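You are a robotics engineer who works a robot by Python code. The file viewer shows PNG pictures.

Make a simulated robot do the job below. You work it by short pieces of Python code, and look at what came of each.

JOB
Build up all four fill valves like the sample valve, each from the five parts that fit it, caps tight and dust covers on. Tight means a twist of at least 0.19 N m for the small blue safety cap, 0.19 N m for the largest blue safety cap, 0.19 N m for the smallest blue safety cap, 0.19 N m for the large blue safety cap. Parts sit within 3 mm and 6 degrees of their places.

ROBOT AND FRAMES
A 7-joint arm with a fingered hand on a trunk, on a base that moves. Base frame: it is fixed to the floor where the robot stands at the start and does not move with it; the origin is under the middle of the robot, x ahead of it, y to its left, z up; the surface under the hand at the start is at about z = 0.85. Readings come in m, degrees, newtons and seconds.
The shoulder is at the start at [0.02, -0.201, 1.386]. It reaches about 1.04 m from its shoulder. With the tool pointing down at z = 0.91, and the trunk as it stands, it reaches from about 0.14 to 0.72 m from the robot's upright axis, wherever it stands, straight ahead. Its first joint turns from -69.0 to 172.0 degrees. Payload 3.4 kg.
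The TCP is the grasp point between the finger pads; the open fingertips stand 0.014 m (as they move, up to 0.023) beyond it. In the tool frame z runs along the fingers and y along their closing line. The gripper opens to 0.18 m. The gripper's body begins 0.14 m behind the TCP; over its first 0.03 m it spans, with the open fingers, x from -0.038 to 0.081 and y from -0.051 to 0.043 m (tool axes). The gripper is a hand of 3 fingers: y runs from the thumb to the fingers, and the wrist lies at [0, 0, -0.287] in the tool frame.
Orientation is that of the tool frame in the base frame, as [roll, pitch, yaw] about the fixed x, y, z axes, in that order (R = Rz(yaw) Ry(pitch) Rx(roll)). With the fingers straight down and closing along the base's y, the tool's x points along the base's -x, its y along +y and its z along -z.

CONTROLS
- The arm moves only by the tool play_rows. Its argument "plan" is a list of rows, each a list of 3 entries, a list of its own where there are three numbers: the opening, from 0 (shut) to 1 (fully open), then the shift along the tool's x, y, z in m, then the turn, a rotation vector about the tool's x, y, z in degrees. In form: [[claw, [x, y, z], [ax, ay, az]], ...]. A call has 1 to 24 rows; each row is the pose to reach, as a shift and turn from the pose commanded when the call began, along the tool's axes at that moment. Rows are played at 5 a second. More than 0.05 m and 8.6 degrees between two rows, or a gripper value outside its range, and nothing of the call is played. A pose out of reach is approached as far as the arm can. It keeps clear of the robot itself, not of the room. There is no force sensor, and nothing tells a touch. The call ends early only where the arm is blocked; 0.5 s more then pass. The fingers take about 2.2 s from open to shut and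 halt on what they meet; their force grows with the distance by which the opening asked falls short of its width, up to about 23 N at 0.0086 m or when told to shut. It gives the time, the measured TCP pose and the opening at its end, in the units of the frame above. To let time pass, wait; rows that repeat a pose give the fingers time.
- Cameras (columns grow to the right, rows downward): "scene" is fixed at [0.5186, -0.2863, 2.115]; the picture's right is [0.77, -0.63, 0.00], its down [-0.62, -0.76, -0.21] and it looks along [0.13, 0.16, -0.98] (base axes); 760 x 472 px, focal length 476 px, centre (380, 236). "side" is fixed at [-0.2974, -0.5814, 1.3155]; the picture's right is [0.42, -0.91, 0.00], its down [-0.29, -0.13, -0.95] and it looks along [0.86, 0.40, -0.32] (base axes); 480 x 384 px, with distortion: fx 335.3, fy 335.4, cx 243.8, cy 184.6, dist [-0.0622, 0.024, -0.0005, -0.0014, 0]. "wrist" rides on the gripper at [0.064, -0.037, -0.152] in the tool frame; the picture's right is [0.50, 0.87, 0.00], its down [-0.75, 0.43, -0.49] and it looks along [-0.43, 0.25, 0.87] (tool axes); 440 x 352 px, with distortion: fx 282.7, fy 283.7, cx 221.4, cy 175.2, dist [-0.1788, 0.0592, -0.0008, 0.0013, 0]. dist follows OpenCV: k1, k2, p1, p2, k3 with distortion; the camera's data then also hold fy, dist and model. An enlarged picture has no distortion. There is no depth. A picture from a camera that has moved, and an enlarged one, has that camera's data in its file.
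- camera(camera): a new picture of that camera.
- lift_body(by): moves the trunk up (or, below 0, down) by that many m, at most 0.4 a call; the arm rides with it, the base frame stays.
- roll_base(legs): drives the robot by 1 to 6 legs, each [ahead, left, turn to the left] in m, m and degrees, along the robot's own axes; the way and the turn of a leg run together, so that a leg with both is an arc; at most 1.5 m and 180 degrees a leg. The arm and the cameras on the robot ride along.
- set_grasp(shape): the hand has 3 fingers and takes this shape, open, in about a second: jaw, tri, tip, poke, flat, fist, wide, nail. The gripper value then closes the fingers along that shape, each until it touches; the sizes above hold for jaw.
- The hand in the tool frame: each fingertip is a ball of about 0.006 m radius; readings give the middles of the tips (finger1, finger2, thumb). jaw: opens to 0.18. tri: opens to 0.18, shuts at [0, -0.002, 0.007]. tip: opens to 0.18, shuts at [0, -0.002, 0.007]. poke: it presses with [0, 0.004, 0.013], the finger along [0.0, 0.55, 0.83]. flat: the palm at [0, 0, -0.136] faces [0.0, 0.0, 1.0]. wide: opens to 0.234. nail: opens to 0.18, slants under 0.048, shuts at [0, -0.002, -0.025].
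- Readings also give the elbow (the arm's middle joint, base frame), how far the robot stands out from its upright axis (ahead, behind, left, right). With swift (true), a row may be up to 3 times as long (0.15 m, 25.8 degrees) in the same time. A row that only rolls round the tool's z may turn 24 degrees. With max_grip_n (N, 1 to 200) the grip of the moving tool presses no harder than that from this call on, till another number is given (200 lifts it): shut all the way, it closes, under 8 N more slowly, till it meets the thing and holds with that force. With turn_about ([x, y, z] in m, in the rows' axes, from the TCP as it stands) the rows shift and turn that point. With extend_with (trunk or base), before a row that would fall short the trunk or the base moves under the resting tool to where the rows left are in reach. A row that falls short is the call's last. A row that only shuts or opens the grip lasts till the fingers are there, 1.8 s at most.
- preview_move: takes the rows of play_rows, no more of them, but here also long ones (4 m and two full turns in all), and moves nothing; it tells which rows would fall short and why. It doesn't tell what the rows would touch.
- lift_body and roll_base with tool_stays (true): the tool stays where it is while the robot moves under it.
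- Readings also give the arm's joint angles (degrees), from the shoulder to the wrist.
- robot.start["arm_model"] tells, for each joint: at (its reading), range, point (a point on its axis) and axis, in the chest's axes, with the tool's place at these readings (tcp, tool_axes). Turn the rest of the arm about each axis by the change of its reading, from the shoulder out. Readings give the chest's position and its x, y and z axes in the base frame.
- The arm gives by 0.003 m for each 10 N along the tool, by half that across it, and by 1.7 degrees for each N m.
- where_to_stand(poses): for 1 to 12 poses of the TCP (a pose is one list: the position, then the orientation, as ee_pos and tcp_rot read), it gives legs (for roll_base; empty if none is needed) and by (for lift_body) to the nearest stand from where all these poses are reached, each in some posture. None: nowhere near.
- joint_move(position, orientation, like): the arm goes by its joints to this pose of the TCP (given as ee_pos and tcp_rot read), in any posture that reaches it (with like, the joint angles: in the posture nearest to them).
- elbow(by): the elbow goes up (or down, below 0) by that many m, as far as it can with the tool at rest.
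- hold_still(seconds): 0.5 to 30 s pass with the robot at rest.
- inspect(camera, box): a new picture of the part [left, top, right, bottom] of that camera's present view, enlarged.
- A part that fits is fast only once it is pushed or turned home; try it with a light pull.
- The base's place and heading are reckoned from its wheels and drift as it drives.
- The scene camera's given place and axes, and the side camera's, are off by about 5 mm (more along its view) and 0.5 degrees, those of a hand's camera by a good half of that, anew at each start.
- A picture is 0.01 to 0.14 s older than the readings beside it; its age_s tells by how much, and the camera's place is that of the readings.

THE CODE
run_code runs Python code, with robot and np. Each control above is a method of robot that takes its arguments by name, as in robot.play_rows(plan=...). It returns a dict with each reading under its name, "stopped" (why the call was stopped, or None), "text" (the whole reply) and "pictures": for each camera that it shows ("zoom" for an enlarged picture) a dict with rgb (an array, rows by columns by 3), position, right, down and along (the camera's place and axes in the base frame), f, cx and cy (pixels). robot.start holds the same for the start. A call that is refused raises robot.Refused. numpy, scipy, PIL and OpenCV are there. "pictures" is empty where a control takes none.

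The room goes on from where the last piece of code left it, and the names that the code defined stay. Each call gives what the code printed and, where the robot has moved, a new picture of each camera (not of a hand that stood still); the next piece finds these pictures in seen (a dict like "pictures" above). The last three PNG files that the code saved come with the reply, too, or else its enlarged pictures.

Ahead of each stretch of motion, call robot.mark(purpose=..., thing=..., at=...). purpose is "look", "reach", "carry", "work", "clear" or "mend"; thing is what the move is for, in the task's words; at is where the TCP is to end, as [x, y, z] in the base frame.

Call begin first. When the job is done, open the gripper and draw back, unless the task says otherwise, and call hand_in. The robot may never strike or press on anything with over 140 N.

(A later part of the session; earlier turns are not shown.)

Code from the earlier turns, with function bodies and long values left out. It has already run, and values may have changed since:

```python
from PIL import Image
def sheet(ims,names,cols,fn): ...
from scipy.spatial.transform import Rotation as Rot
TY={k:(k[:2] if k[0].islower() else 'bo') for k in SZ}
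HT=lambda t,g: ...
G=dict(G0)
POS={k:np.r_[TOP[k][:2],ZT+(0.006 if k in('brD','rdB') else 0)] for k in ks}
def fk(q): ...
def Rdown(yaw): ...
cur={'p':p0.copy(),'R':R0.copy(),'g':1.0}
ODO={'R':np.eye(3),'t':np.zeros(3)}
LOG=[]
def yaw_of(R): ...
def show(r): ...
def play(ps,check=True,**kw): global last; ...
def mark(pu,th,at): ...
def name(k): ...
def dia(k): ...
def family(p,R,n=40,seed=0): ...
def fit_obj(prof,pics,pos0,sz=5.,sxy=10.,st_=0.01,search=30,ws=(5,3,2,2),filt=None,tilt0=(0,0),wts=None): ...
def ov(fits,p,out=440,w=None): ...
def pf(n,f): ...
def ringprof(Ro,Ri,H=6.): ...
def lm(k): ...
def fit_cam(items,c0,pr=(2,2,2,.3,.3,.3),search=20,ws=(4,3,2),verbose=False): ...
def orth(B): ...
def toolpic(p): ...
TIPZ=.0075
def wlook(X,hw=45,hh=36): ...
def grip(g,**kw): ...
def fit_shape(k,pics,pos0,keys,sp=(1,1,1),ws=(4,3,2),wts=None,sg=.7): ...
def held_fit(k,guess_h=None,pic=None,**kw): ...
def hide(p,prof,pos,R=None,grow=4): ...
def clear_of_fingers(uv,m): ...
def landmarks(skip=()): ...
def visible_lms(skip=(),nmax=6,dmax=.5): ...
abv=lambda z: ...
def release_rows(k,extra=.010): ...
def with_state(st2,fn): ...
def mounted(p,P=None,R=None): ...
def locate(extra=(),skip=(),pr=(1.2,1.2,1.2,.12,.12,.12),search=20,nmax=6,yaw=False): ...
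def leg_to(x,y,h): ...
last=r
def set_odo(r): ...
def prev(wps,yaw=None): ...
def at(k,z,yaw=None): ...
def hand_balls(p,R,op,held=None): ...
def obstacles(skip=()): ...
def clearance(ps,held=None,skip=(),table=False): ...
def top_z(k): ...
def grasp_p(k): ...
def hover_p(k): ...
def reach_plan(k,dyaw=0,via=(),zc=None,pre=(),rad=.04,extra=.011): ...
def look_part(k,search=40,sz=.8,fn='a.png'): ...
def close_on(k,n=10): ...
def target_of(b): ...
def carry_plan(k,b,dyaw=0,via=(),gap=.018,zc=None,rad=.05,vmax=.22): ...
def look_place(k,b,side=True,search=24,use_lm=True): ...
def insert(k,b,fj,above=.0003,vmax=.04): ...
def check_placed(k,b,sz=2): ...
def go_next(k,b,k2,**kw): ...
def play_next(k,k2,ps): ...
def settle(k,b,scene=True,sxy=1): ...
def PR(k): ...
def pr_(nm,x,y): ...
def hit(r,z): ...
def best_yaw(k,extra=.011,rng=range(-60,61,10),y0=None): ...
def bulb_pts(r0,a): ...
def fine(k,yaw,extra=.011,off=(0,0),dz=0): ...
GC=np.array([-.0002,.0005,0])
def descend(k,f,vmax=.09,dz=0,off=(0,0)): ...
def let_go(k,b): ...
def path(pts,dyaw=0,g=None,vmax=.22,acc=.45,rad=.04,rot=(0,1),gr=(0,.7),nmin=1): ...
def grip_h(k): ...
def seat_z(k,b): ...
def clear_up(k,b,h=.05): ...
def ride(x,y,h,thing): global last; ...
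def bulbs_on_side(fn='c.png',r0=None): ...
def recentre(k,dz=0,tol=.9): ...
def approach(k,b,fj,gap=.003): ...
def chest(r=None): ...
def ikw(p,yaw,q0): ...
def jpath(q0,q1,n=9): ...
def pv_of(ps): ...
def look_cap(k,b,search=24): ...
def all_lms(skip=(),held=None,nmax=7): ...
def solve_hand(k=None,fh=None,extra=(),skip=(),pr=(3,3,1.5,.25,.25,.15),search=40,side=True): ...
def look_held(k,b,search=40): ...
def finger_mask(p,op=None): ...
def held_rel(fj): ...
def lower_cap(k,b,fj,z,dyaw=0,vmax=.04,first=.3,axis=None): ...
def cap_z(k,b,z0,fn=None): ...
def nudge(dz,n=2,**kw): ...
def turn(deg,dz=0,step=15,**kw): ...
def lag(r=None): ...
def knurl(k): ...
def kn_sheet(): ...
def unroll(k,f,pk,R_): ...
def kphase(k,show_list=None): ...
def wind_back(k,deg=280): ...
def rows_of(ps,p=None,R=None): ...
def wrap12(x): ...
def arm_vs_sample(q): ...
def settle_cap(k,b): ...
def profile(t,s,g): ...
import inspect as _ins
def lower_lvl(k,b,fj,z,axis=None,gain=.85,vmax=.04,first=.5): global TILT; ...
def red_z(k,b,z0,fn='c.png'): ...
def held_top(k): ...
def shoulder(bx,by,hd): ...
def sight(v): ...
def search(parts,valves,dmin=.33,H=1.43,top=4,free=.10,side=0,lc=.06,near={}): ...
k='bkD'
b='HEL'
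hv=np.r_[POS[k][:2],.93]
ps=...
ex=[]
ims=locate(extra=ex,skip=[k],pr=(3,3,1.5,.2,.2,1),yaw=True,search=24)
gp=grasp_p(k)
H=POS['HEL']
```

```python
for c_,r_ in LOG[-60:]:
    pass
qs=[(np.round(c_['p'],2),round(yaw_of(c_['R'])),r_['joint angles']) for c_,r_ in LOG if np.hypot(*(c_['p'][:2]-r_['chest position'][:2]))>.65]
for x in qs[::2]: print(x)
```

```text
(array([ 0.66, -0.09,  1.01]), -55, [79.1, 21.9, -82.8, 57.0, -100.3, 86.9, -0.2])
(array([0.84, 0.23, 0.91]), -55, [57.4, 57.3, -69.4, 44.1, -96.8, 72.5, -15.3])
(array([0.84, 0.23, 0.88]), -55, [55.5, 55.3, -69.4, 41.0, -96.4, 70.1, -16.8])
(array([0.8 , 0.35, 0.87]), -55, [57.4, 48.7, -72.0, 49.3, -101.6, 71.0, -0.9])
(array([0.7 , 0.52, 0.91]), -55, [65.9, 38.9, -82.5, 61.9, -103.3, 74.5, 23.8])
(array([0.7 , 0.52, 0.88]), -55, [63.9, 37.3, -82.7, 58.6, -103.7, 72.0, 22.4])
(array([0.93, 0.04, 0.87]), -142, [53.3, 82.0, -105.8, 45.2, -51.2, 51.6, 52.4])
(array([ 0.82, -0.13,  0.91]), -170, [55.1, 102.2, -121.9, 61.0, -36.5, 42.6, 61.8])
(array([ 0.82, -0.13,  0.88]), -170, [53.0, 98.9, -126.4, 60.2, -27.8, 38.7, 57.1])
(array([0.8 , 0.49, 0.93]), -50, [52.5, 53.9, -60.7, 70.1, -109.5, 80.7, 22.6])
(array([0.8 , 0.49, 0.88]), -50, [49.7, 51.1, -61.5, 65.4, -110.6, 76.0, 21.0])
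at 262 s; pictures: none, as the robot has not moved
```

```python
c,A=chest(); q0=np.array(last['joint angles'])
def jsim(q0,q1,n=25):
    X=[];Z=[]
    for t in np.linspace(0,1,n):
        x,R,P,_=fk(q0+(q1-q0)*t); X.append(A@x+c); Z.append(A@R)
    return np.array(X),Z
for z in (.98,):
    tgt=np.r_[POS[k][:2],z]
    F=family(A.T@(tgt-c),A.T@Rdown(268),n=120)
    qs,e,_=ikw(np.r_[POS[k][:2],z],268,q0); print('start',qs.round(0),e)
    for f in F:
        q1=f[:7]
        if q1[5]<0: continue
        X,Z=jsim(qs,q1); dev=np.linalg.norm(X-tgt,axis=1).max()
        print(q1.round(0),'elb',(A@f[7:]+c).round(2),'dev %.2f minz %.3f'%(dev,X[:,2].min()),'mid',X[12].round(2),'maxdq',np.abs(q1-qs).max().round(0))
```

```text
start [ -56.  121.  -43.   67. -162.  -42.  135.] 7.485896340321675e-08
[ 29.  37.  90.  77. 149. 110. -66.] elb [ 0.42 -0.25  1.17] dev 0.77 minz 0.959 mid [ 0.94 -0.19  1.5 ] maxdq 311.0
[  -9.   47.   71.   66. -157.  108.  -33.] elb [ 0.31 -0.39  1.19] dev 0.33 minz 0.943 mid [ 0.93 -0.52  1.09] maxdq 168.0
[ -11.   48.   70.   65. -154.  107.  -31.] elb [ 0.31 -0.39  1.19] dev 0.32 minz 0.942 mid [ 0.93 -0.52  1.08] maxdq 166.0
[ 42.  35.  96.  79. 133. 104. -75.] elb [ 0.46 -0.22  1.2 ] dev 0.82 minz 0.960 mid [ 0.93 -0.2   1.57] maxdq 295.0
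[ 51.  35. 100.  81. 124.  98. -81.] elb [ 0.49 -0.2   1.23] dev 0.85 minz 0.961 mid [ 0.92 -0.22  1.63] maxdq 285.0
[ 51.  36. 100.  81. 123.  98. -81.] elb [ 0.49 -0.2   1.24] dev 0.85 minz 0.962 mid [ 0.92 -0.22  1.63] maxdq 285.0
[ 53.  36. 101.  81. 121.  96. -82.] elb [ 0.49 -0.2   1.24] dev 0.86 minz 0.962 mid [ 0.91 -0.22  1.65] maxdq 283.0
[ -28.   55.   61.   61. -130.   97.  -21.] elb [ 0.28 -0.44  1.25] dev 0.26 minz 0.937 mid [ 0.88 -0.53  1.01] maxdq 156.0
[ -29.   56.   61.   61. -129.   96.  -21.] elb [ 0.28 -0.44  1.25] dev 0.26 minz 0.937 mid [ 0.88 -0.53  1.01] maxdq 156.0
[ -36.   59.   58.   60. -120.   91.  -18.] elb [ 0.28 -0.45  1.27] dev 0.24 minz 0.934 mid [ 0.86 -0.53  0.99] maxdq 153.0
[ 63.  37. 105.  82. 111.  89. -86.] elb [ 0.52 -0.19  1.29] dev 0.89 minz 0.964 mid [ 0.9  -0.25  1.71] maxdq 273.0
[ -44.   62.   56.   59. -111.   86.  -16.] elb [ 0.28 -0.47  1.3 ] dev 0.22 minz 0.930 mid [ 0.85 -0.53  0.97] maxdq 151.0
[ 67.  37. 107.  82. 108.  85. -87.] elb [ 0.52 -0.19  1.31] dev 0.91 minz 0.965 mid [ 0.89 -0.26  1.74] maxdq 270.0
[ 70.  38. 108.  82. 105.  83. -88.] elb [ 0.53 -0.19  1.32] dev 0.92 minz 0.965 mid [ 0.88 -0.27  1.76] maxdq 267.0
[ 70.  38. 108.  82. 105.  83. -88.] elb [ 0.53 -0.19  1.32] dev 0.92 minz 0.965 mid [ 0.88 -0.27  1.77] maxdq 267.0
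[ -53.   65.   54.   59. -102.   81.  -14.] elb [ 0.28 -0.47  1.33] dev 0.21 minz 0.924 mid [ 0.83 -0.53  0.95] maxdq 150.0
[ -55.   66.   54.   59. -100.   80.  -14.] elb [ 0.28 -0.47  1.33] dev 0.21 minz 0.922 mid [ 0.82 -0.53  0.94] maxdq 150.0
[-58.  66.  54.  59. -98.  79. -14.] elb [ 0.28 -0.48  1.34] dev 0.20 minz 0.920 mid [ 0.82 -0.53  0.94] maxdq 149.0
[-58.  66.  54.  59. -98.  79. -14.] elb [ 0.28 -0.48  1.34] dev 0.20 minz 0.920 mid [ 0.82 -0.53  0.94] maxdq 149.0
[-62.  68.  54.  59. -94.  76. -14.] elb [ 0.29 -0.48  1.35] dev 0.20 minz 0.916 mid [ 0.81 -0.53  0.93] maxdq 149.0
[ 78.  40. 111.  83.  98.  76. -89.] elb [ 0.54 -0.19  1.36] dev 0.95 minz 0.967 mid [ 0.86 -0.3   1.82] maxdq 260.0
[-64.  68.  54.  59. -93.  76. -14.] elb [ 0.29 -0.48  1.36] dev 0.20 minz 0.915 mid [ 0.81 -0.53  0.92] maxdq 149.0
[-64.  68.  54.  59. -92.  76. -14.] elb [ 0.29 -0.48  1.36] dev 0.20 minz 0.914 mid [ 0.81 -0.53  0.92] maxdq 149.0
[-65.  69.  54.  59. -91.  75. -14.] elb [ 0.29 -0.48  1.36] dev 0.19 minz 0.913 mid [ 0.8  -0.53  0.92] maxdq 149.0
[-65.  69.  54.  59. -91.  75. -14.] elb [ 0.29 -0.48  1.36] dev 0.19 minz 0.913 mid [ 0.8  -0.53  0.92] maxdq 149.0
[-65.  69.  55.  59. -91.  75. -14.] elb [ 0.29 -0.48  1.36] dev 0.19 minz 0.913 mid [ 0.8  -0.53  0.92] maxdq 149.0
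[-66.  69.  55.  59. -91.  75. -14.] elb [ 0.29 -0.48  1.36] dev 0.19 minz 0.912 mid [ 0.8  -0.53  0.92] maxdq 149.0
[ 79.  40. 111.  83.  97.  75. -89.] elb [ 0.54 -0.2   1.36] dev 0.95 minz 0.968 mid [ 0.85 -0.31  1.83] maxdq 258.0
[ 81.  41. 112.  83.  95.  73. -90.] elb [ 0.54 -0.2   1.37] dev 0.96 minz 0.968 mid [ 0.84 -0.31  1.84] maxdq 257.0
[ 92.  44. 115.  83.  85.  64. -90.] elb [ 0.54 -0.22  1.42] dev 1.00 minz 0.971 mid [ 0.79 -0.36  1.91] maxdq 246.0
[  80.  105. -116.   60.  -68.   62.  -16.] elb [ 0.31 -0.48  1.42] dev 0.30 minz 0.980 mid [ 0.72 -0.77  1.15] maxdq 151.0
[  80.  105. -115.   60.  -68.   62.  -16.] elb [ 0.31 -0.48  1.43] dev 0.30 minz 0.980 mid [ 0.72 -0.77  1.15] maxdq 151.0
[ 95.  45. 116.  83.  82.  61. -89.] elb [ 0.53 -0.22  1.43] dev 1.01 minz 0.972 mid [ 0.78 -0.37  1.93] maxdq 244.0
[  70.  105. -111.   60.  -63.   59.  -17.] elb [ 0.32 -0.47  1.44] dev 0.29 minz 0.980 mid [ 0.73 -0.76  1.13] maxdq 152.0
[  63.  104. -108.   60.  -59.   57.  -18.] elb [ 0.32 -0.47  1.45] dev 0.28 minz 0.980 mid [ 0.73 -0.75  1.13] maxdq 153.0
[  63.  104. -107.   60.  -59.   57.  -18.] elb [ 0.33 -0.47  1.45] dev 0.28 minz 0.980 mid [ 0.73 -0.75  1.13] maxdq 153.0
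[  61.  104. -106.   60.  -58.   56.  -19.] elb [ 0.33 -0.47  1.45] dev 0.27 minz 0.980 mid [ 0.73 -0.75  1.12] maxdq 154.0
[  57.  104. -104.   61.  -56.   56.  -19.] elb [ 0.33 -0.47  1.45] dev 0.27 minz 0.980 mid [ 0.73 -0.74  1.12] maxdq 154.0
[  55.  104. -103.   61.  -54.   55.  -20.] elb [ 0.33 -0.47  1.46] dev 0.26 minz 0.980 mid [ 0.73 -0.74  1.12] maxdq 155.0
[  53.  104. -102.   61.  -53.   55.  -20.] elb [ 0.33 -0.46  1.46] dev 0.26 minz 0.980 mid [ 0.73 -0.74  1.11] maxdq 155.0
[  50.  104. -101.   61.  -52.   54.  -20.] elb [ 0.33 -0.46  1.46] dev 0.26 minz 0.980 mid [ 0.74 -0.73  1.11] maxdq 156.0
[105.  49. 118.  82.  71.  53. -87.] elb [ 0.52 -0.25  1.47] dev 1.04 minz 0.975 mid [ 0.72 -0.42  1.98] maxdq 233.0
[ 32. 104. -91.  62. -43.  50. -24.] elb [ 0.35 -0.45  1.48] dev 0.23 minz 0.980 mid [ 0.74 -0.71  1.09] maxdq 159.0
[ 26. 104. -88.  63. -39.  49. -25.] elb [ 0.35 -0.45  1.48] dev 0.22 minz 0.980 mid [ 0.74 -0.7   1.08] maxdq 161.0
[ 18. 105. -84.  64. -34.  47. -28.] elb [ 0.36 -0.44  1.49] dev 0.21 minz 0.980 mid [ 0.74 -0.69  1.07] maxdq 163.0
[ 14. 105. -81.  64. -31.  46. -29.] elb [ 0.37 -0.44  1.49] dev 0.21 minz 0.980 mid [ 0.74 -0.69  1.07] maxdq 164.0
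[ 13. 105. -81.  64. -31.  46. -29.] elb [ 0.37 -0.44  1.49] dev 0.21 minz 0.980 mid [ 0.74 -0.69  1.07] maxdq 164.0
[ 12. 105. -81.  64. -30.  46. -29.] elb [ 0.37 -0.44  1.5 ] dev 0.21 minz 0.980 mid [ 0.74 -0.69  1.07] maxdq 165.0
[ -5. 108. -73.  67. -16.  42. -37.] elb [ 0.39 -0.42  1.51] dev 0.18 minz 0.980 mid [ 0.74 -0.67  1.05] maxdq 172.0
[123.  57. 119.  80.  50.  42. -77.] elb [ 0.49 -0.31  1.52] dev 1.08 minz 0.980 mid [ 0.62 -0.48  2.05] maxdq 212.0
[-13. 109. -70.  68.  -9.  40. -41.] elb [ 0.4  -0.41  1.52] dev 0.17 minz 0.980 mid [ 0.73 -0.66  1.04] maxdq 176.0
[-14. 109. -70.  69.  -8.  40. -42.] elb [ 0.4  -0.41  1.52] dev 0.17 minz 0.980 mid [ 0.73 -0.66  1.04] maxdq 177.0
[-27. 112. -66.  72.   7.  38. -51.] elb [ 0.42 -0.39  1.53] dev 0.15 minz 0.978 mid [ 0.72 -0.65  1.02] maxdq 186.0
[-39. 116. -63.  76.  25.  38. -62.] elb [ 0.45 -0.36  1.53] dev 0.14 minz 0.976 mid [ 0.71 -0.64  1.01] maxdq 197.0
at 262 s; pictures: none, as the robot has not moved
```

```python
p_=robot.inspect(camera='side',box=[360,140,480,290]); Image.fromarray(p_['pictures']['zoom']['rgb']).save('a.png')
p_=robot.inspect(camera='scene',box=[520,330,760,472]); Image.fromarray(p_['pictures']['zoom']['rgb']).save('b.png')
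qs,e,_=ikw(np.r_[POS[k][:2],.975],268,q0); q1,e1,_=ikw(np.r_[POS[k][:2],.95],268,[0,106,-76,65,-20,43,-35]); print(qs.round(0),q1.round(0),e,e1)
X,Z=jsim(qs,q1,13)
for x,R in zip(X,Z):
    B=hand_balls(x,R,.034); print(x.round(3),'tilt %.0f'%np.degrees(np.arccos(-R[2,2])),'lowest %.3f'%(B[:,2]-B[:,3]).min(),'ymin %.2f'%(B[:,1]-B[:,3]).min())
```

```text
[ -56.  121.  -42.   66. -162.  -42.  136.] [ -1. 103. -74.  63. -22.  42. -34.] 7.015164479275632e-08 2.5036245881069545e-08
[ 0.627 -0.54   0.975] tilt 0 lowest 0.955 ymin -0.63
[ 0.674 -0.546  0.981] tilt 12 lowest 0.958 ymin -0.64
[ 0.713 -0.563  0.995] tilt 23 lowest 0.967 ymin -0.65
[ 0.74  -0.589  1.012] tilt 32 lowest 0.980 ymin -0.65
[ 0.752 -0.62   1.027] tilt 39 lowest 0.992 ymin -0.67
[ 0.749 -0.651  1.036] tilt 43 lowest 0.998 ymin -0.70
[ 0.734 -0.676  1.037] tilt 44 lowest 0.998 ymin -0.72
[ 0.711 -0.69   1.029] tilt 43 lowest 0.990 ymin -0.73
[ 0.683 -0.69   1.013] tilt 38 lowest 0.975 ymin -0.73
[ 0.657 -0.674  0.993] tilt 32 lowest 0.957 ymin -0.71
[ 0.637 -0.641  0.973] tilt 23 lowest 0.941 ymin -0.68
[ 0.626 -0.595  0.957] tilt 12 lowest 0.930 ymin -0.66
[ 0.627 -0.54   0.95 ] tilt 0 lowest 0.930 ymin -0.63
at 262 s; pictures: a.png, b.png
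```

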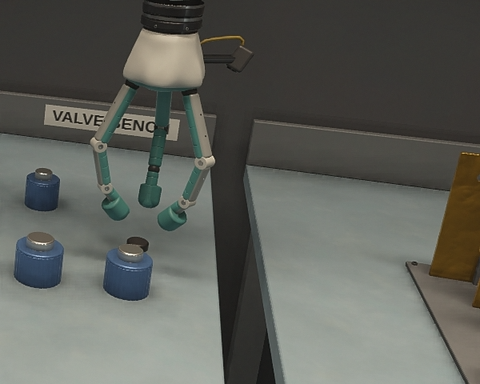

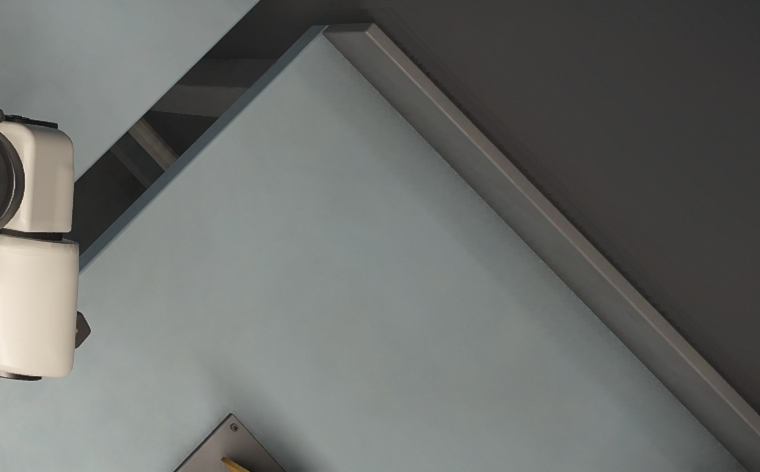

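```python
def jmove(p,yaw,like,purpose,thing):
    global last
    pr=ODO['R'].T@(np.array(p)-ODO['t']); Rr=ODO['R'].T@Rdown(yaw); e=Rot.from_matrix(Rr).as_euler('xyz',degrees=True)
    mark(purpose,thing,p); r=robot.joint_move(position=[float(x) for x in pr],orientation=[float(x) for x in e],like=[float(x) for x in like]); last=r
    cur['p']=np.array(p,float); cur['R']=Rdown(yaw); cur['dR']=np.eye(3); show(r); return r
tg=np.r_[cur['p'][:2],.975]; mark('mend',name(k),tg); play(path([tg],vmax=.15))
r=jmove(np.r_[POS[k][:2],.955],268,[6,104,-78,63,-26,44,-31],'mend',name(k))
print(r['text'])
```

```text
t 264.2 stopped None read-exp mm [-3.9 -0.3 -0.2] deg [ 0.12  0.4  -0.1 ] open 0.0341 q [-55.7, 122.3, -44.8, 68.2, -158.8, -41.8, 133.3] elb [0.5043, -0.2955, 1.5116]
t 269.4 stopped None read-exp mm [-1.8  1.3 -0.9] deg [0.2  0.09 0.01] open 0.0341 q [6.9, 104.1, -79.0, 65.5, -26.8, 42.2, -31.0] elb [0.3896, -0.4263, 1.494]
clock: 269.4
ee_pos: [0.6422, -0.5262, 0.9541]
tcp_rot: [179.9, 0.2, -90.9]
opening: 0.0341
shape: jaw
fingertips: [[0.0213, 0.0122, 0.0068], [-0.0209, 0.0117, 0.0064], [-0.0003, -0.0242, 0.0079]]
joint angles: [6.9, 104.1, -79.0, 65.5, -26.8, 42.2, -31.0]
elbow: [0.3896, -0.4263, 1.494]
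trunk travel left (down, up): [-0.534, 0.009]
robot x, y, heading: [0.0416, 0.0368, 35.0]
stands out: [0.284, 0.291, 0.269, 0.91]
chest position: [0.0473, 0.0297, 1.4279]
chest axes: [[0.8191, 0.5737, -0.0002], [-0.5737, 0.819, 0.0076], [0.0045, -0.0061, 1.0]]
at 269 s; pictures: scene, wrist, side
```

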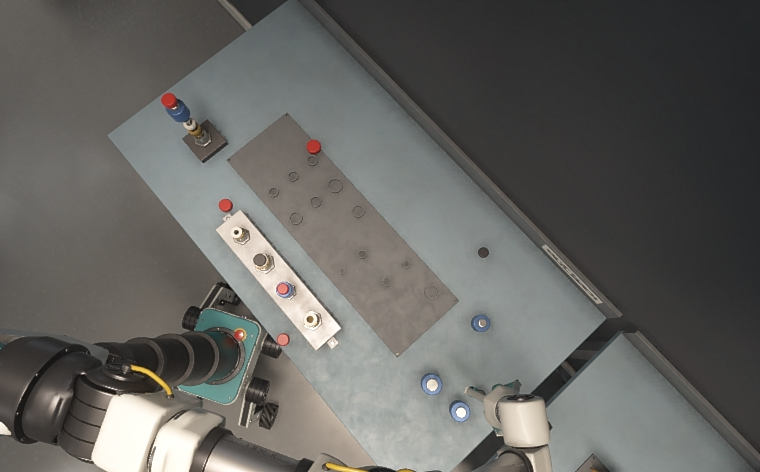

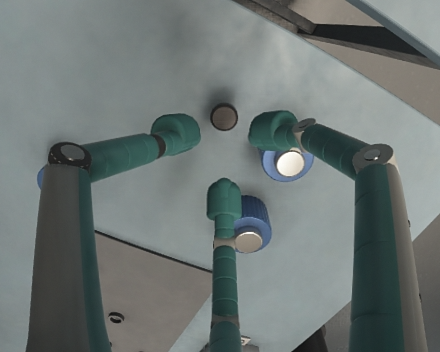

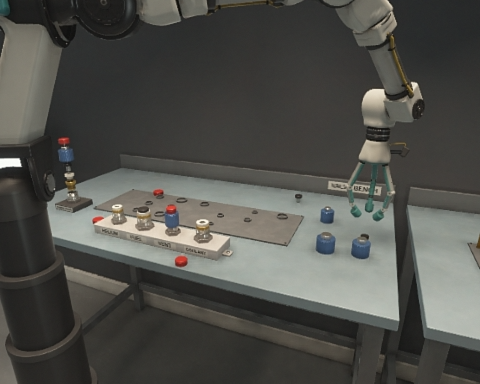

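```python
gp=grasp_p(k); H=POS['HEL']
wp=[(*gp[:2],.905),tuple(gp),(*gp[:2],.95)]+[(*v,1.0,268+(305-268)*(i+1)/4) for i,v in enumerate([(.62,-.35),(.58,-.15),(.5,.05)])]+[(*H[:2],1.0,305),(*H[:2],.945,305)]
print(prev(wp)[:300])
f=look_part(k,search=40,sz=1.)
cur['p']=cur['p']-(f['pos']-POS[k]); f['pos']=POS[k].copy()
gp=grasp_p(k)-cur['R']@GC
ps=path([np.r_[gp[:2],cur['p'][2]-.015],gp+[0,0,.022]],rad=.005,vmax=.12,acc=.3)
mark('reach',name(k),gp); play(ps)
f=look_part(k,search=24,sz=.8)
```

```text
every row is in reach
bkD seen - mapped mm [ 0.21 -1.41 -0.17] rms 0.63 n 226
t 270.9 stopped None read-exp mm [ 1.3 -0.7 -0.2] deg [0.3  0.09 0.01] open 0.0341 q [6.1, 97.1, -78.7, 59.3, -26.8, 41.1, -31.9] elb [0.3955, -0.4264, 1.4464]
bkD seen - mapped mm [-1.44  0.06 -0.41] rms 0.69 n 238
at 271 s; pictures: scene, wrist, side, a.png
```

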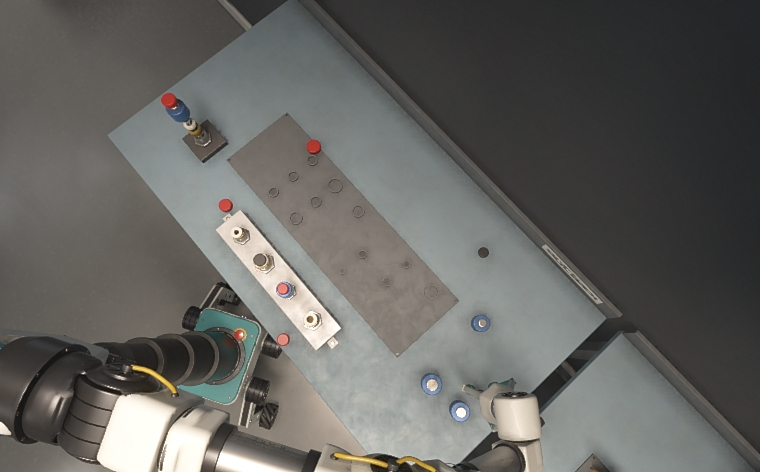

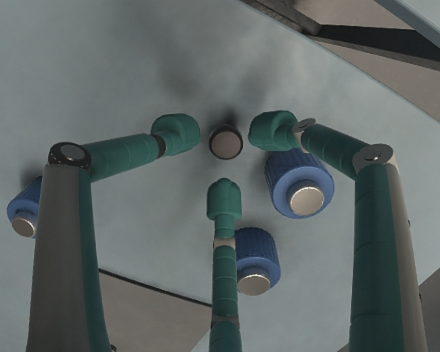

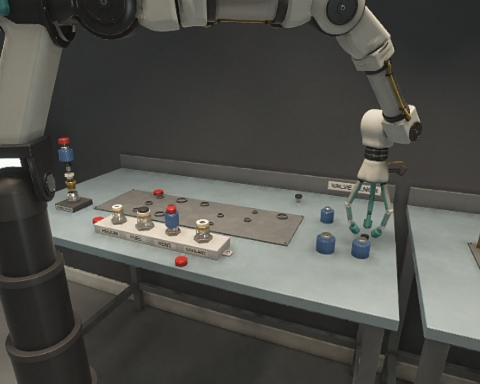

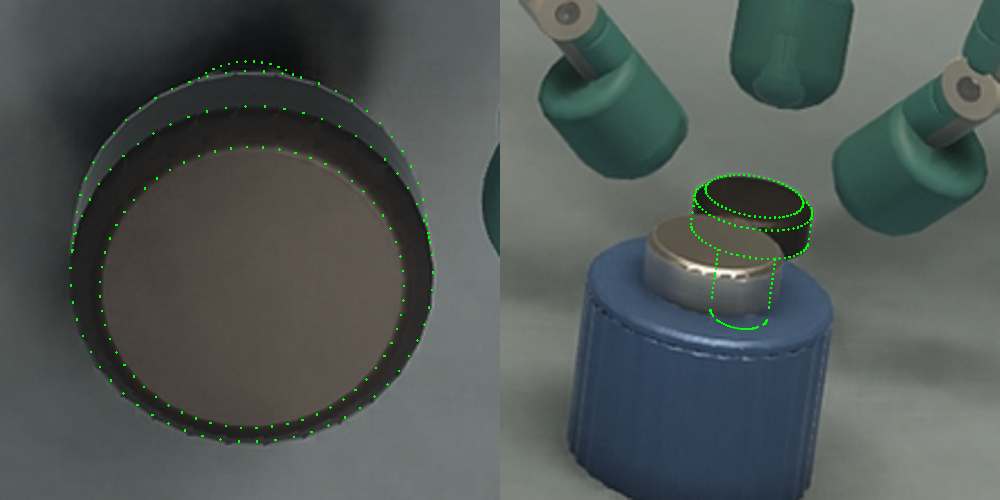

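```python
f=descend(k,f,vmax=.06)
close_on(k,6)
t=held_top(k)
ps=carry_plan(k,b,dyaw=305-yaw_of(cur['R'])%360,via=[(.62,-.35,.975),(.58,-.15,1.0),(.51,.06,1.0)],gap=.016,zc=None)
print(pv_of(ps))
```

```text
clear bkD 5.7 table 13.2 blD 20.7 blC 51.0
t 272.2 stopped None read-exp mm [-2.4 -0.2 -0.7] deg [0.3  0.09 0.01] open 0.0341 q [5.7, 94.2, -78.8, 56.9, -26.5, 40.4, -32.5] elb [0.3984, -0.4287, 1.43]
at the grasp: seen - expected [ 0.68 -0.42  0.3 ] rms 0.74 n 241
t 273.3 stopped None read-exp mm [-2.1 -0.2 -1. ] deg [0.3  0.09 0.01] open 0.0202 q [5.7, 94.2, -78.8, 56.9, -26.6, 40.4, -32.5] elb [0.3984, -0.4287, 1.43]
tips [[0.0134, 0.0081, 0.0075], [-0.0135, 0.0069, 0.0069], [0.0008, -0.0151, 0.0073]]
held top in tool [-0.05  1.35  1.93] rms 0.52 n 197
22 rows; clear HEL 16 blD 20 FUE 44
every row is in reach
at 273 s; pictures: scene, wrist, side, 999_zoom.png, 1001_zoom.png
```

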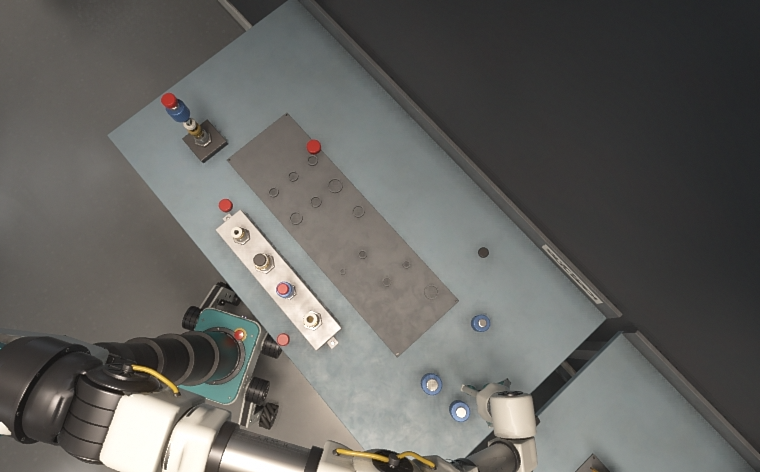

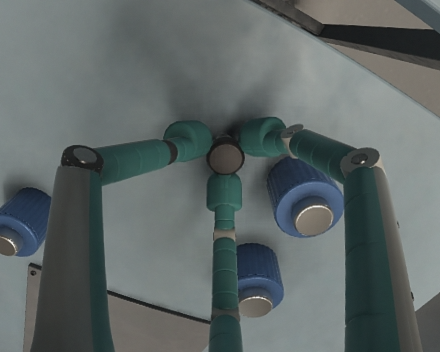

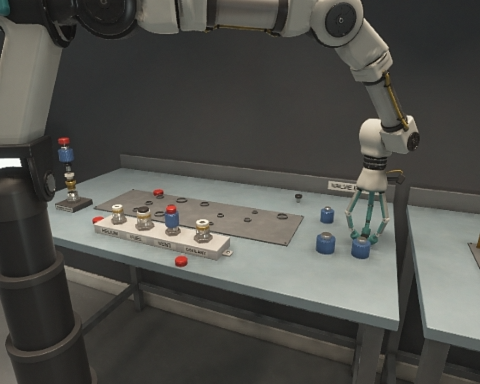

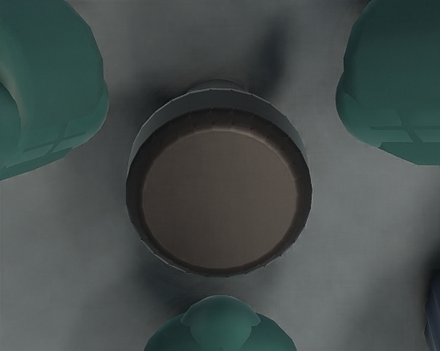

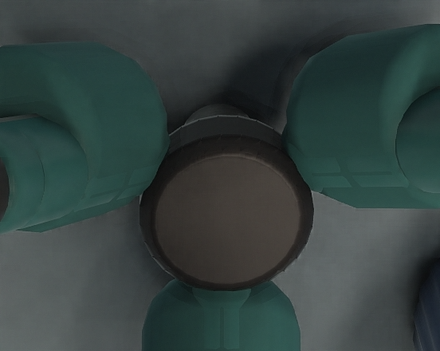

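```python
t_=target_of(b); hv=np.r_[POS[t_][:2],top_z(t_)+.016+grip_h(k)+TIPZ]-Rdown(305)@GC
pts=[np.r_[cur['p'][:2],.955],[.62,-.35,.975],[.58,-.15,.995],[.51,.06,1.0],np.r_[hv[:2],.998],hv]
ps=path(pts,dyaw=305-yaw_of(cur['R'])%360,rad=[.035,.08,.08,.08,.015],rot=(.2,.92),vmax=.24)
print(len(ps),clearance(ps,held=k)[1])
mark('carry',name(k),hv); play(ps)
fj=look_held(k,b,search=60)
```

```text
20 HEL 16 blD 20 FUE 46
t 279.8 stopped None read-exp mm [-2.  -2.7 -0.3] deg [-0.03  0.22 -0.19] open 0.0188 q [48.8, 42.4, -66.1, 116.6, -119.0, 97.4, 64.9] elb [0.503, -0.1738, 1.2384]
held top in tool [-0.17  1.32  1.46] rms 0.63 n 189
landmarks ['bkA', 'rdC', 'r2'] [0.9, 0.8, 1.1, 0.8] hand shift [ 0.17 -0.85 -1.28 -0.11  0.16  0.1 ]
bottom - target [-0.35 -1.2  15.95] top [-0.47 -1.37 45.15] tilt [ 0.34 -0.23] bottom z 947.41
at 280 s; pictures: scene, wrist, side, b.png, a.png
```

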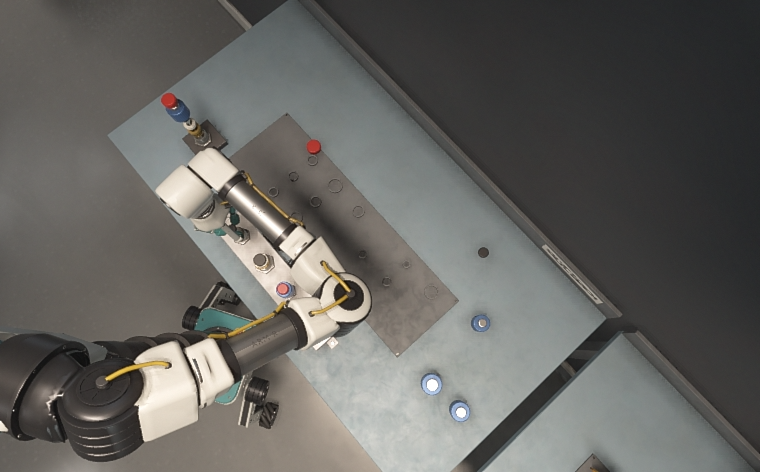

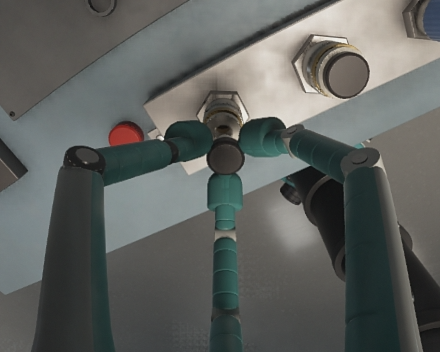

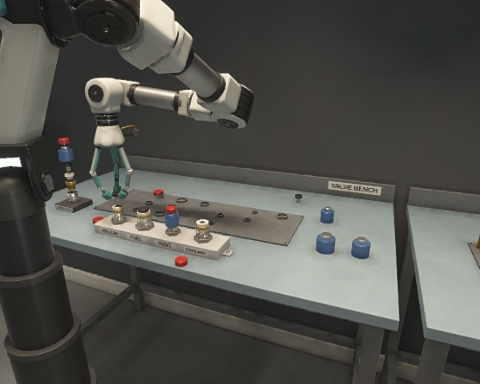

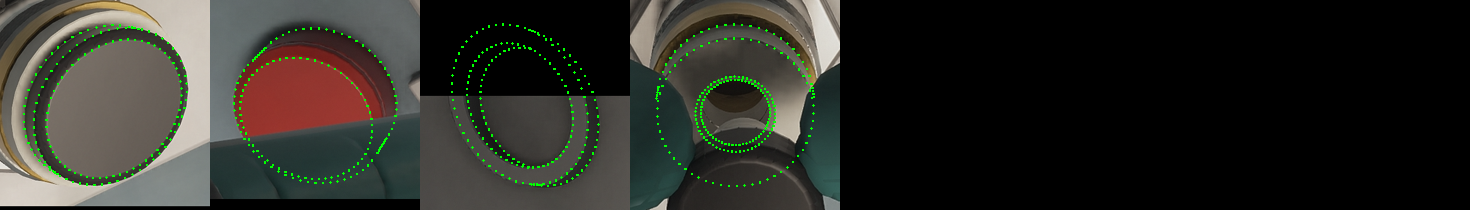

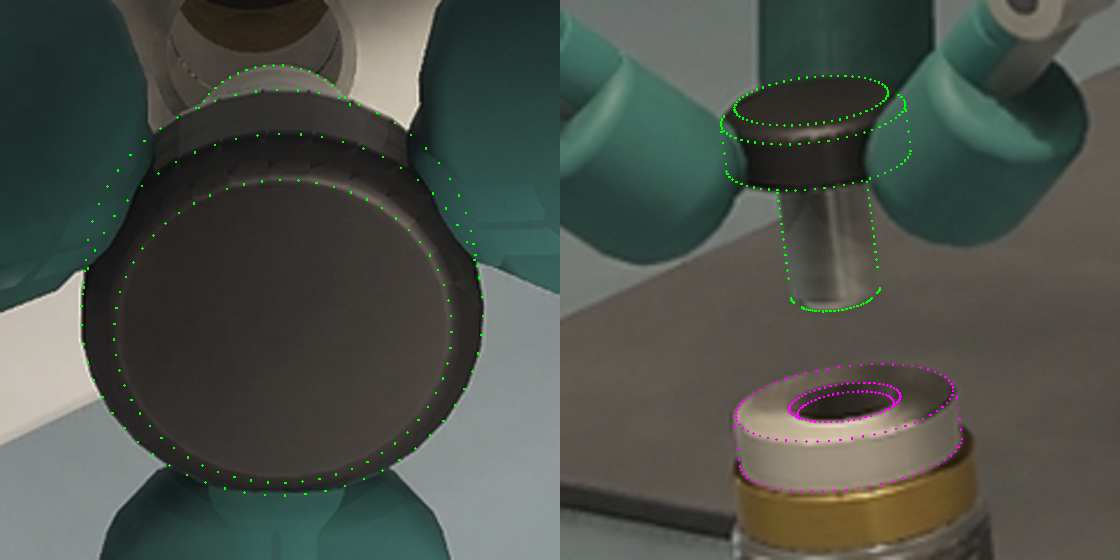

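```python
set_odo(last)
approach(k,b,fj,gap=.003)
fj=look_held(k,b,search=16)
```

```text
stand [ 0.035  0.034 34.4  ] odo [-0.005   0.0012  0.    ] -1.0
t 281.2 stopped None read-exp mm [ 0.4  0.8 -0.1] deg [-0.11  0.16 -0.1 ] open 0.0187 q [47.9, 42.2, -66.7, 115.5, -120.2, 96.2, 64.3] elb [0.501, -0.1748, 1.2318]
held top in tool [-0.19  1.42  1.47] rms 0.69 n 189
landmarks ['bkA', 'rdC', 'r2'] [0.9, 0.7, 1.1, 0.8] hand shift [ 0.33  0.26  0.23 -0.18  0.16  0.1 ]
bottom - target [0.33 0.25 3.26] top [ 0.16  0.06 32.46] tilt [ 0.39 -0.34] bottom z 934.71
at 281 s; pictures: scene, wrist, side, b.png, a.png
```

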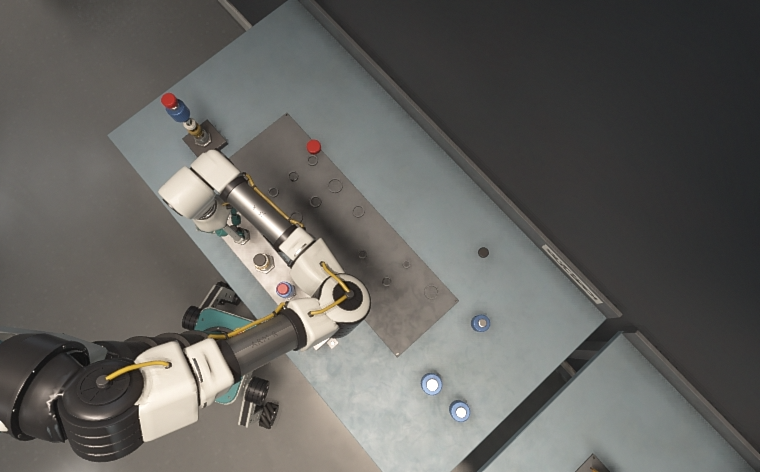

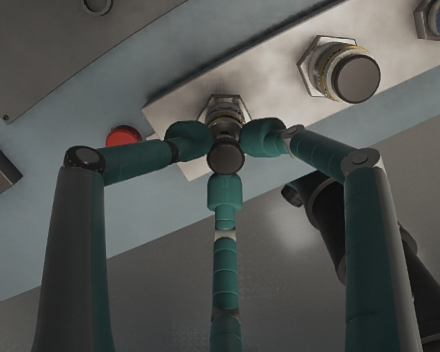

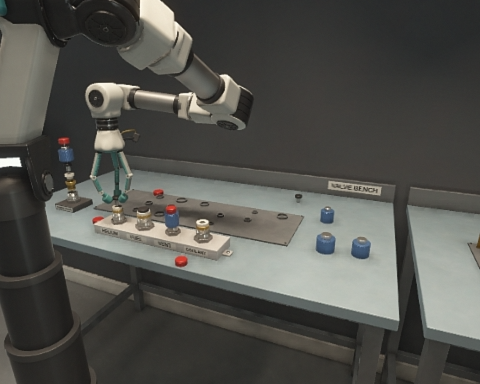

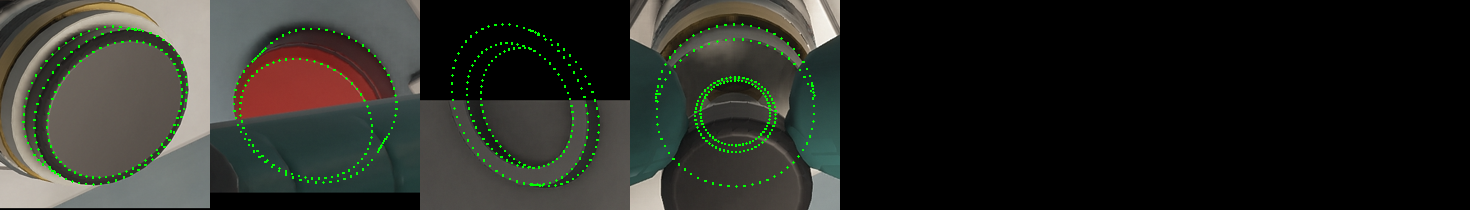

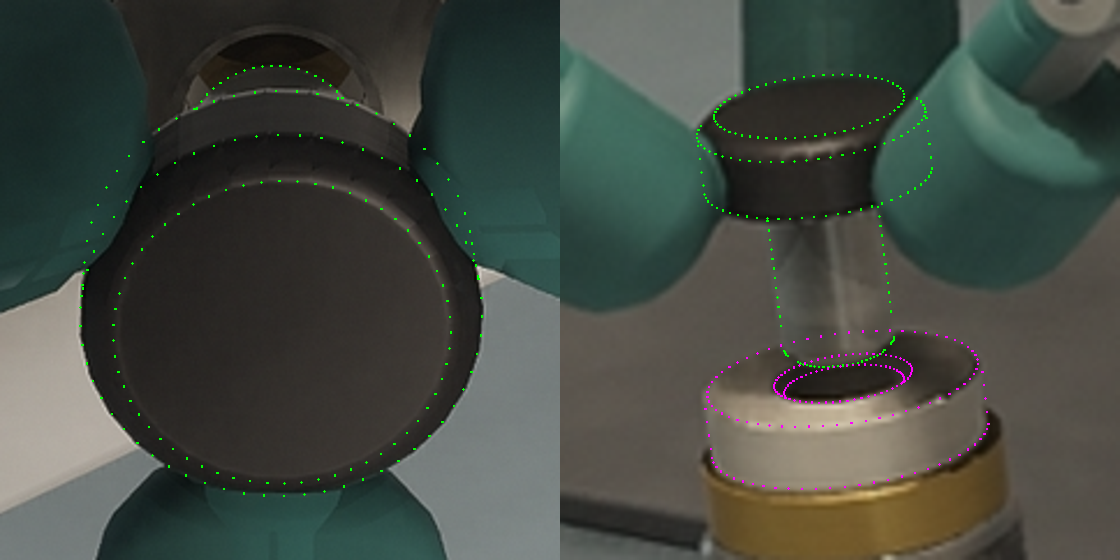

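```python
e=insert(k,b,fj,above=.0009)
print(last['text'].split('\n')[7])
print(with_state({},lambda:best_yaw('blB',rng=range(-120,121,30))))
```

```text
insert by [ -0.28  -0.19 -22.61]
t 282.6 stopped None read-exp mm [1.1 1.3 1.5] deg [-0.11  0.16 -0.1 ] open 0.0188 q [46.3, 42.0, -67.7, 113.9, -122.1, 94.0, 63.4] elb [0.4929, -0.1743, 1.2284]
in place, side view: off seat mm [-0.13  0.13  1.43] rms 0.79 n 67
elbow: [0.4929, -0.1743, 1.2284]
-120 r11 90 bkC 107 blC 118 | -90 r11 86 blC 104 bkC 110 | -60 r11 71 blC 112 blD 129 | -30 r11 72 bkC 124 blC 136 | 0 r11 89 bkC 106 blC 119 | 30 r11 86 blC 105 bkC 109 | 60 r11 70 blC 112 bkC 129 | 90 r11 71 bkC 124 blC 135 | 120 r11 89 bkC 107 blC 118 | 
None
at 283 s; pictures: scene, wrist, side, c.png
```

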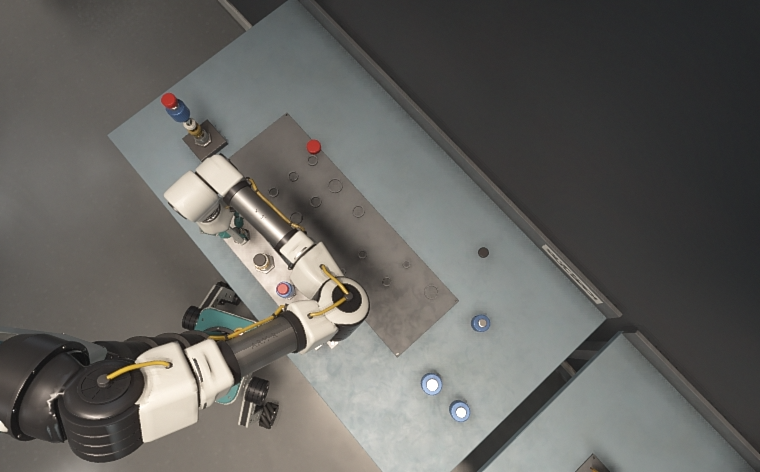

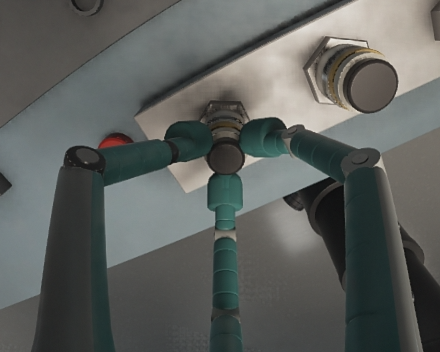

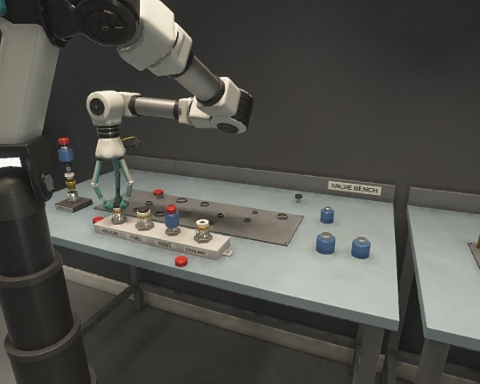

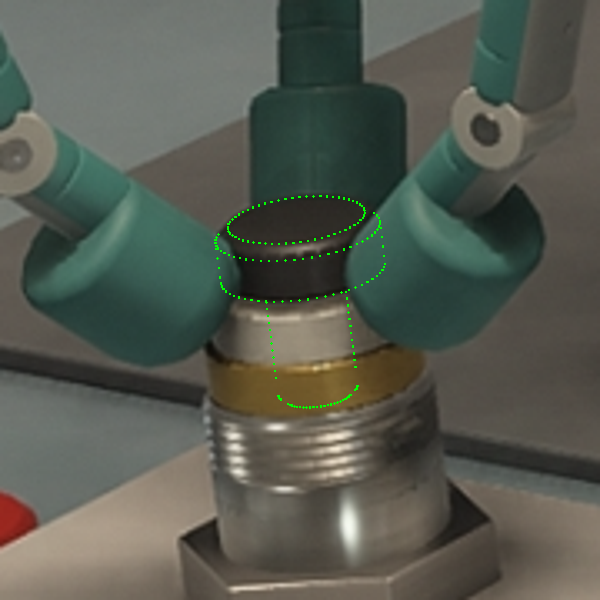

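```python
k2='blB'
ps=go_next(k,b,k2,dyaw=90,via=[(.52,.04,.995),(.66,-.22,.985)],zc=.99,rad=.035)
print(pv_of(ps))
play_next(k,k2,ps)
settle(k,b)
k=k2; f=look_part(k,search=50)
```

```text
21 rows; clear blB 19 FUE 25 manifold 44 | own stack HEL 1 blB 19 FUE 25
every row is in reach
t 283.7 stopped None read-exp mm [1.2 1.3 0.8] deg [-0.11  0.16 -0.1 ] open 0.0359 q [46.3, 42.0, -67.8, 113.8, -122.3, 93.8, 63.3] elb [0.4918, -0.1765, 1.225]
t 288.6 stopped None read-exp mm [ 1.6  1.7 -0.2] deg [-0.11  0.16  0.  ] open 0.0532 q [31.8, 83.9, -63.7, 49.7, -72.9, 62.6, -130.6] elb [0.4279, -0.3956, 1.3752]
bkD sits: top - body axis mm [-0.05  0.12] top z 940.59 dz 0.19 tilt [1.6 0.1] rms 0.58
blB seen - mapped mm [ 0.89  0.08 -0.19] rms 0.66 n 318
at 289 s; pictures: scene, wrist, side, c.png, a.png
```

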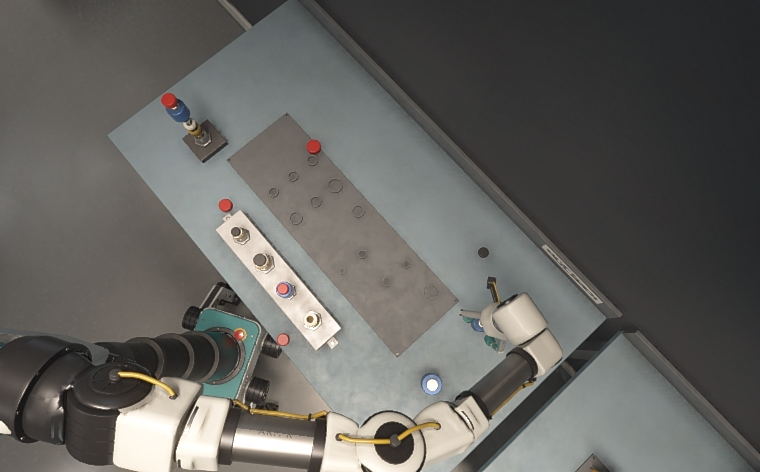

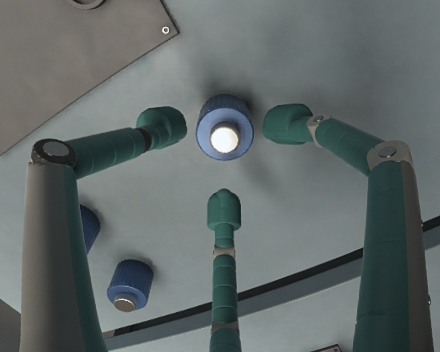

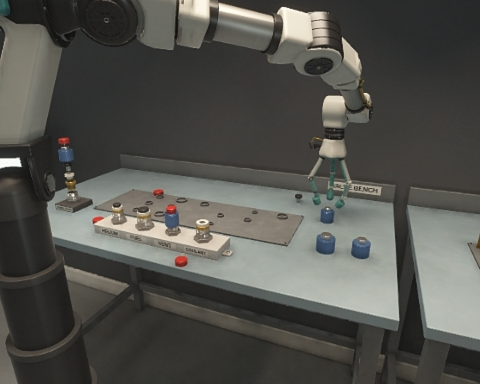

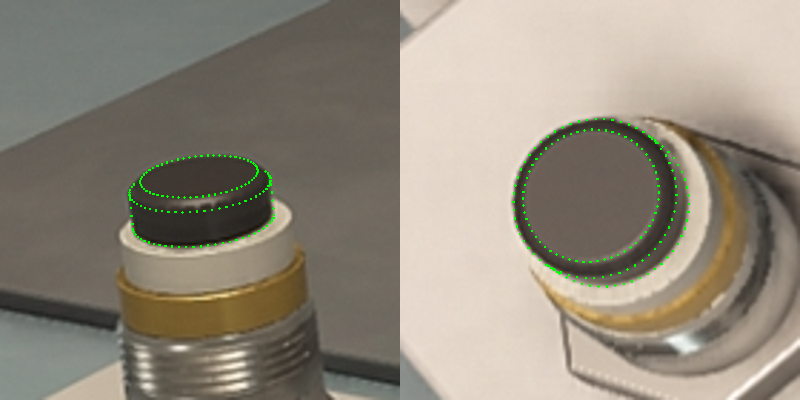

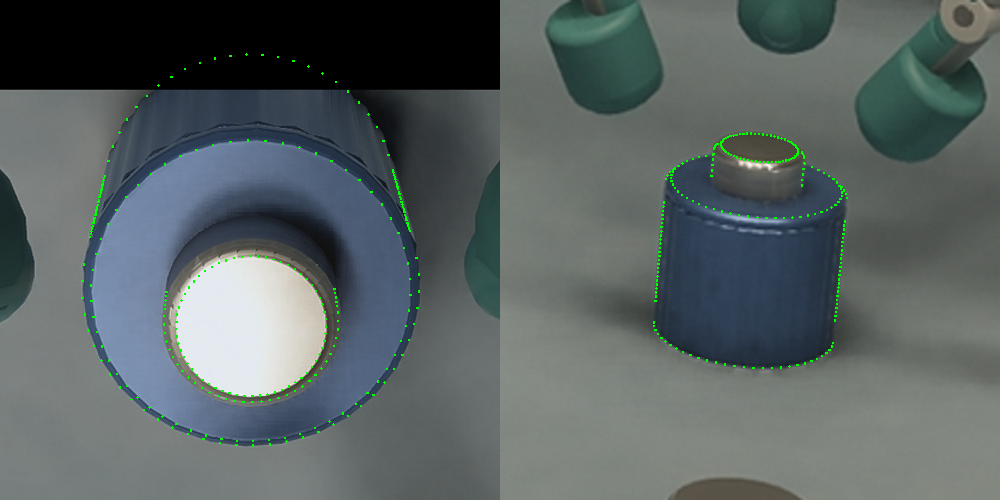

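```python
f=descend(k,f)
close_on(k,12)
def cap_in_hand(k):
    Hh=HT(TY[k],G); P0=cur['p']+cur['R']@GC-[0,0,TIPZ+grip_h(k)]
    pk=wlook(P0+[0,0,Hh*.6],72,58); fh=fit_obj(PR(k),[pk],P0,sz=1.5,sxy=2,st_=1.5,search=24); t=cur['R'].T@(fh['top']-cur['p'])*1000
    print('held top in tool',t.round(2),'tilt',fh['tilt'].round(1),'rms %.2f n %d'%(fh['rms'],fh['n'])); return t
cap_in_hand(k)
t_=target_of(b); hv=np.r_[POS[b][:2],top_z(t_)+.012+grip_h(k)+TIPZ]-Rdown(168)@GC
pts=[np.r_[cur['p'][:2],.945],[.67,-.22,.98],[.54,.05,1.005],np.r_[hv[:2],1.005],hv]
ps=path(pts,dyaw=168-yaw_of(cur['R'])%360,rad=[.035,.08,.08,.015],rot=(.1,.95),vmax=.22)
print(len(ps),clearance(ps,held=k)[1],pv_of(ps),hv)
```

```text
clear blB 5.6 table 12.9 r11 75.6 mat 80.3
t 290.1 stopped None read-exp mm [2.6 0.2 0.2] deg [-0.11  0.16 -0.1 ] open 0.0532 q [34.8, 79.3, -71.4, 44.0, -69.0, 58.9, -133.6] elb [0.4392, -0.3803, 1.3487]
at the grasp: seen - expected [ 0.25 -0.31 -0.91] rms 0.63 n 320
t 291.3 stopped None read-exp mm [ 2.4  2.  -1. ] deg [-0.11  0.16 -0.1 ] open 0.0394 q [34.7, 79.3, -71.4, 44.1, -69.1, 58.8, -133.6] elb [0.4392, -0.3803, 1.3487]
tips [[0.0221, 0.0132, 0.0071], [-0.0222, 0.0122, 0.0075], [0.0004, -0.0239, 0.0048]]
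held top in tool [ -0.13   1.2  -17.53] tilt [ 0.9 -0.3] rms 0.60 n 279
24 HEL 12 FUE 44 r11 70 every row is in reach [0.39781814 0.15855917 0.98408855]
at 291 s; pictures: scene, wrist, side, 1037_zoom.png, 1039_zoom.png
```

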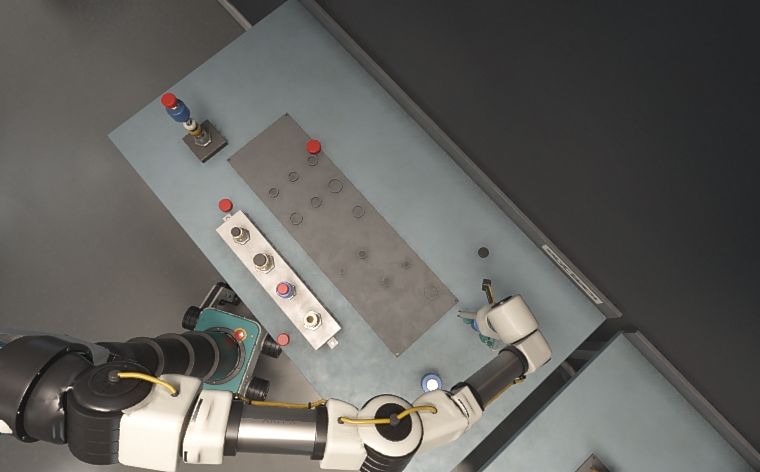

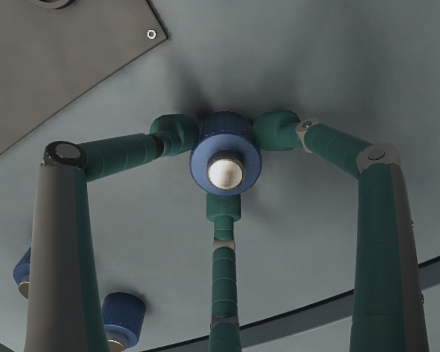

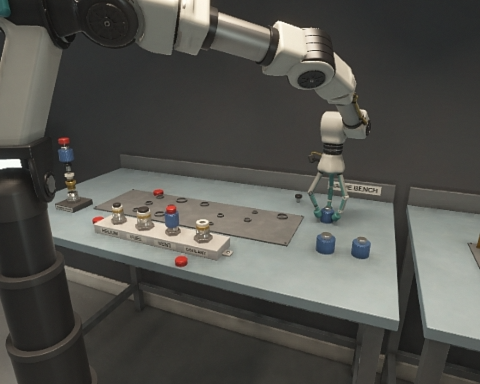

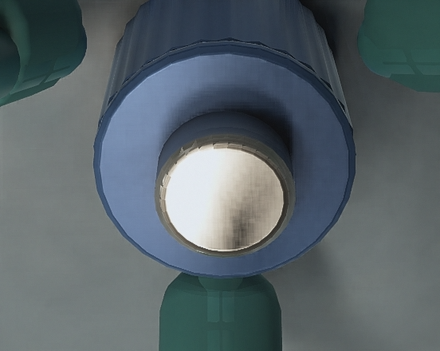

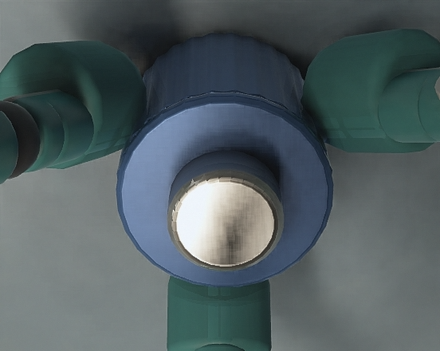

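```python
mark('carry',name(k),hv); play(ps)
print([l for l in last['text'].split('\n') if 'allow' in l])
fj=look_held(k,b,search=50)
```

```text
t 297.3 stopped None read-exp mm [ 2.7  0.  -0.5] deg [-0.15  0.24  0.2 ] open 0.0397 q [54.7, 43.3, -72.3, 116.6, -115.8, 94.5, -155.8] elb [0.5136, -0.1672, 1.2621]
["joints allow a turn about the tool's z of: [340.0, -20.0]"]
held top in tool [  1.2    0.58 -20.1 ] rms 0.88 n 258
landmarks ['bkA', 'r5', 'r4', 'r3', 'r7', 'r8', 'r0'] [0.8, 1.0, 0.9, 1.1, 1.0, 0.9, 0.9, 0.8] hand shift [ 1.6  -1.33 -1.03 -0.09  0.18  0.23]
bottom - target [ 0.18 -1.1  13.45] top [ 0.49 -0.79 62.1 ] tilt [-0.37  0.35] bottom z 954.04
at 297 s; pictures: scene, wrist, side, b.png, a.png
```

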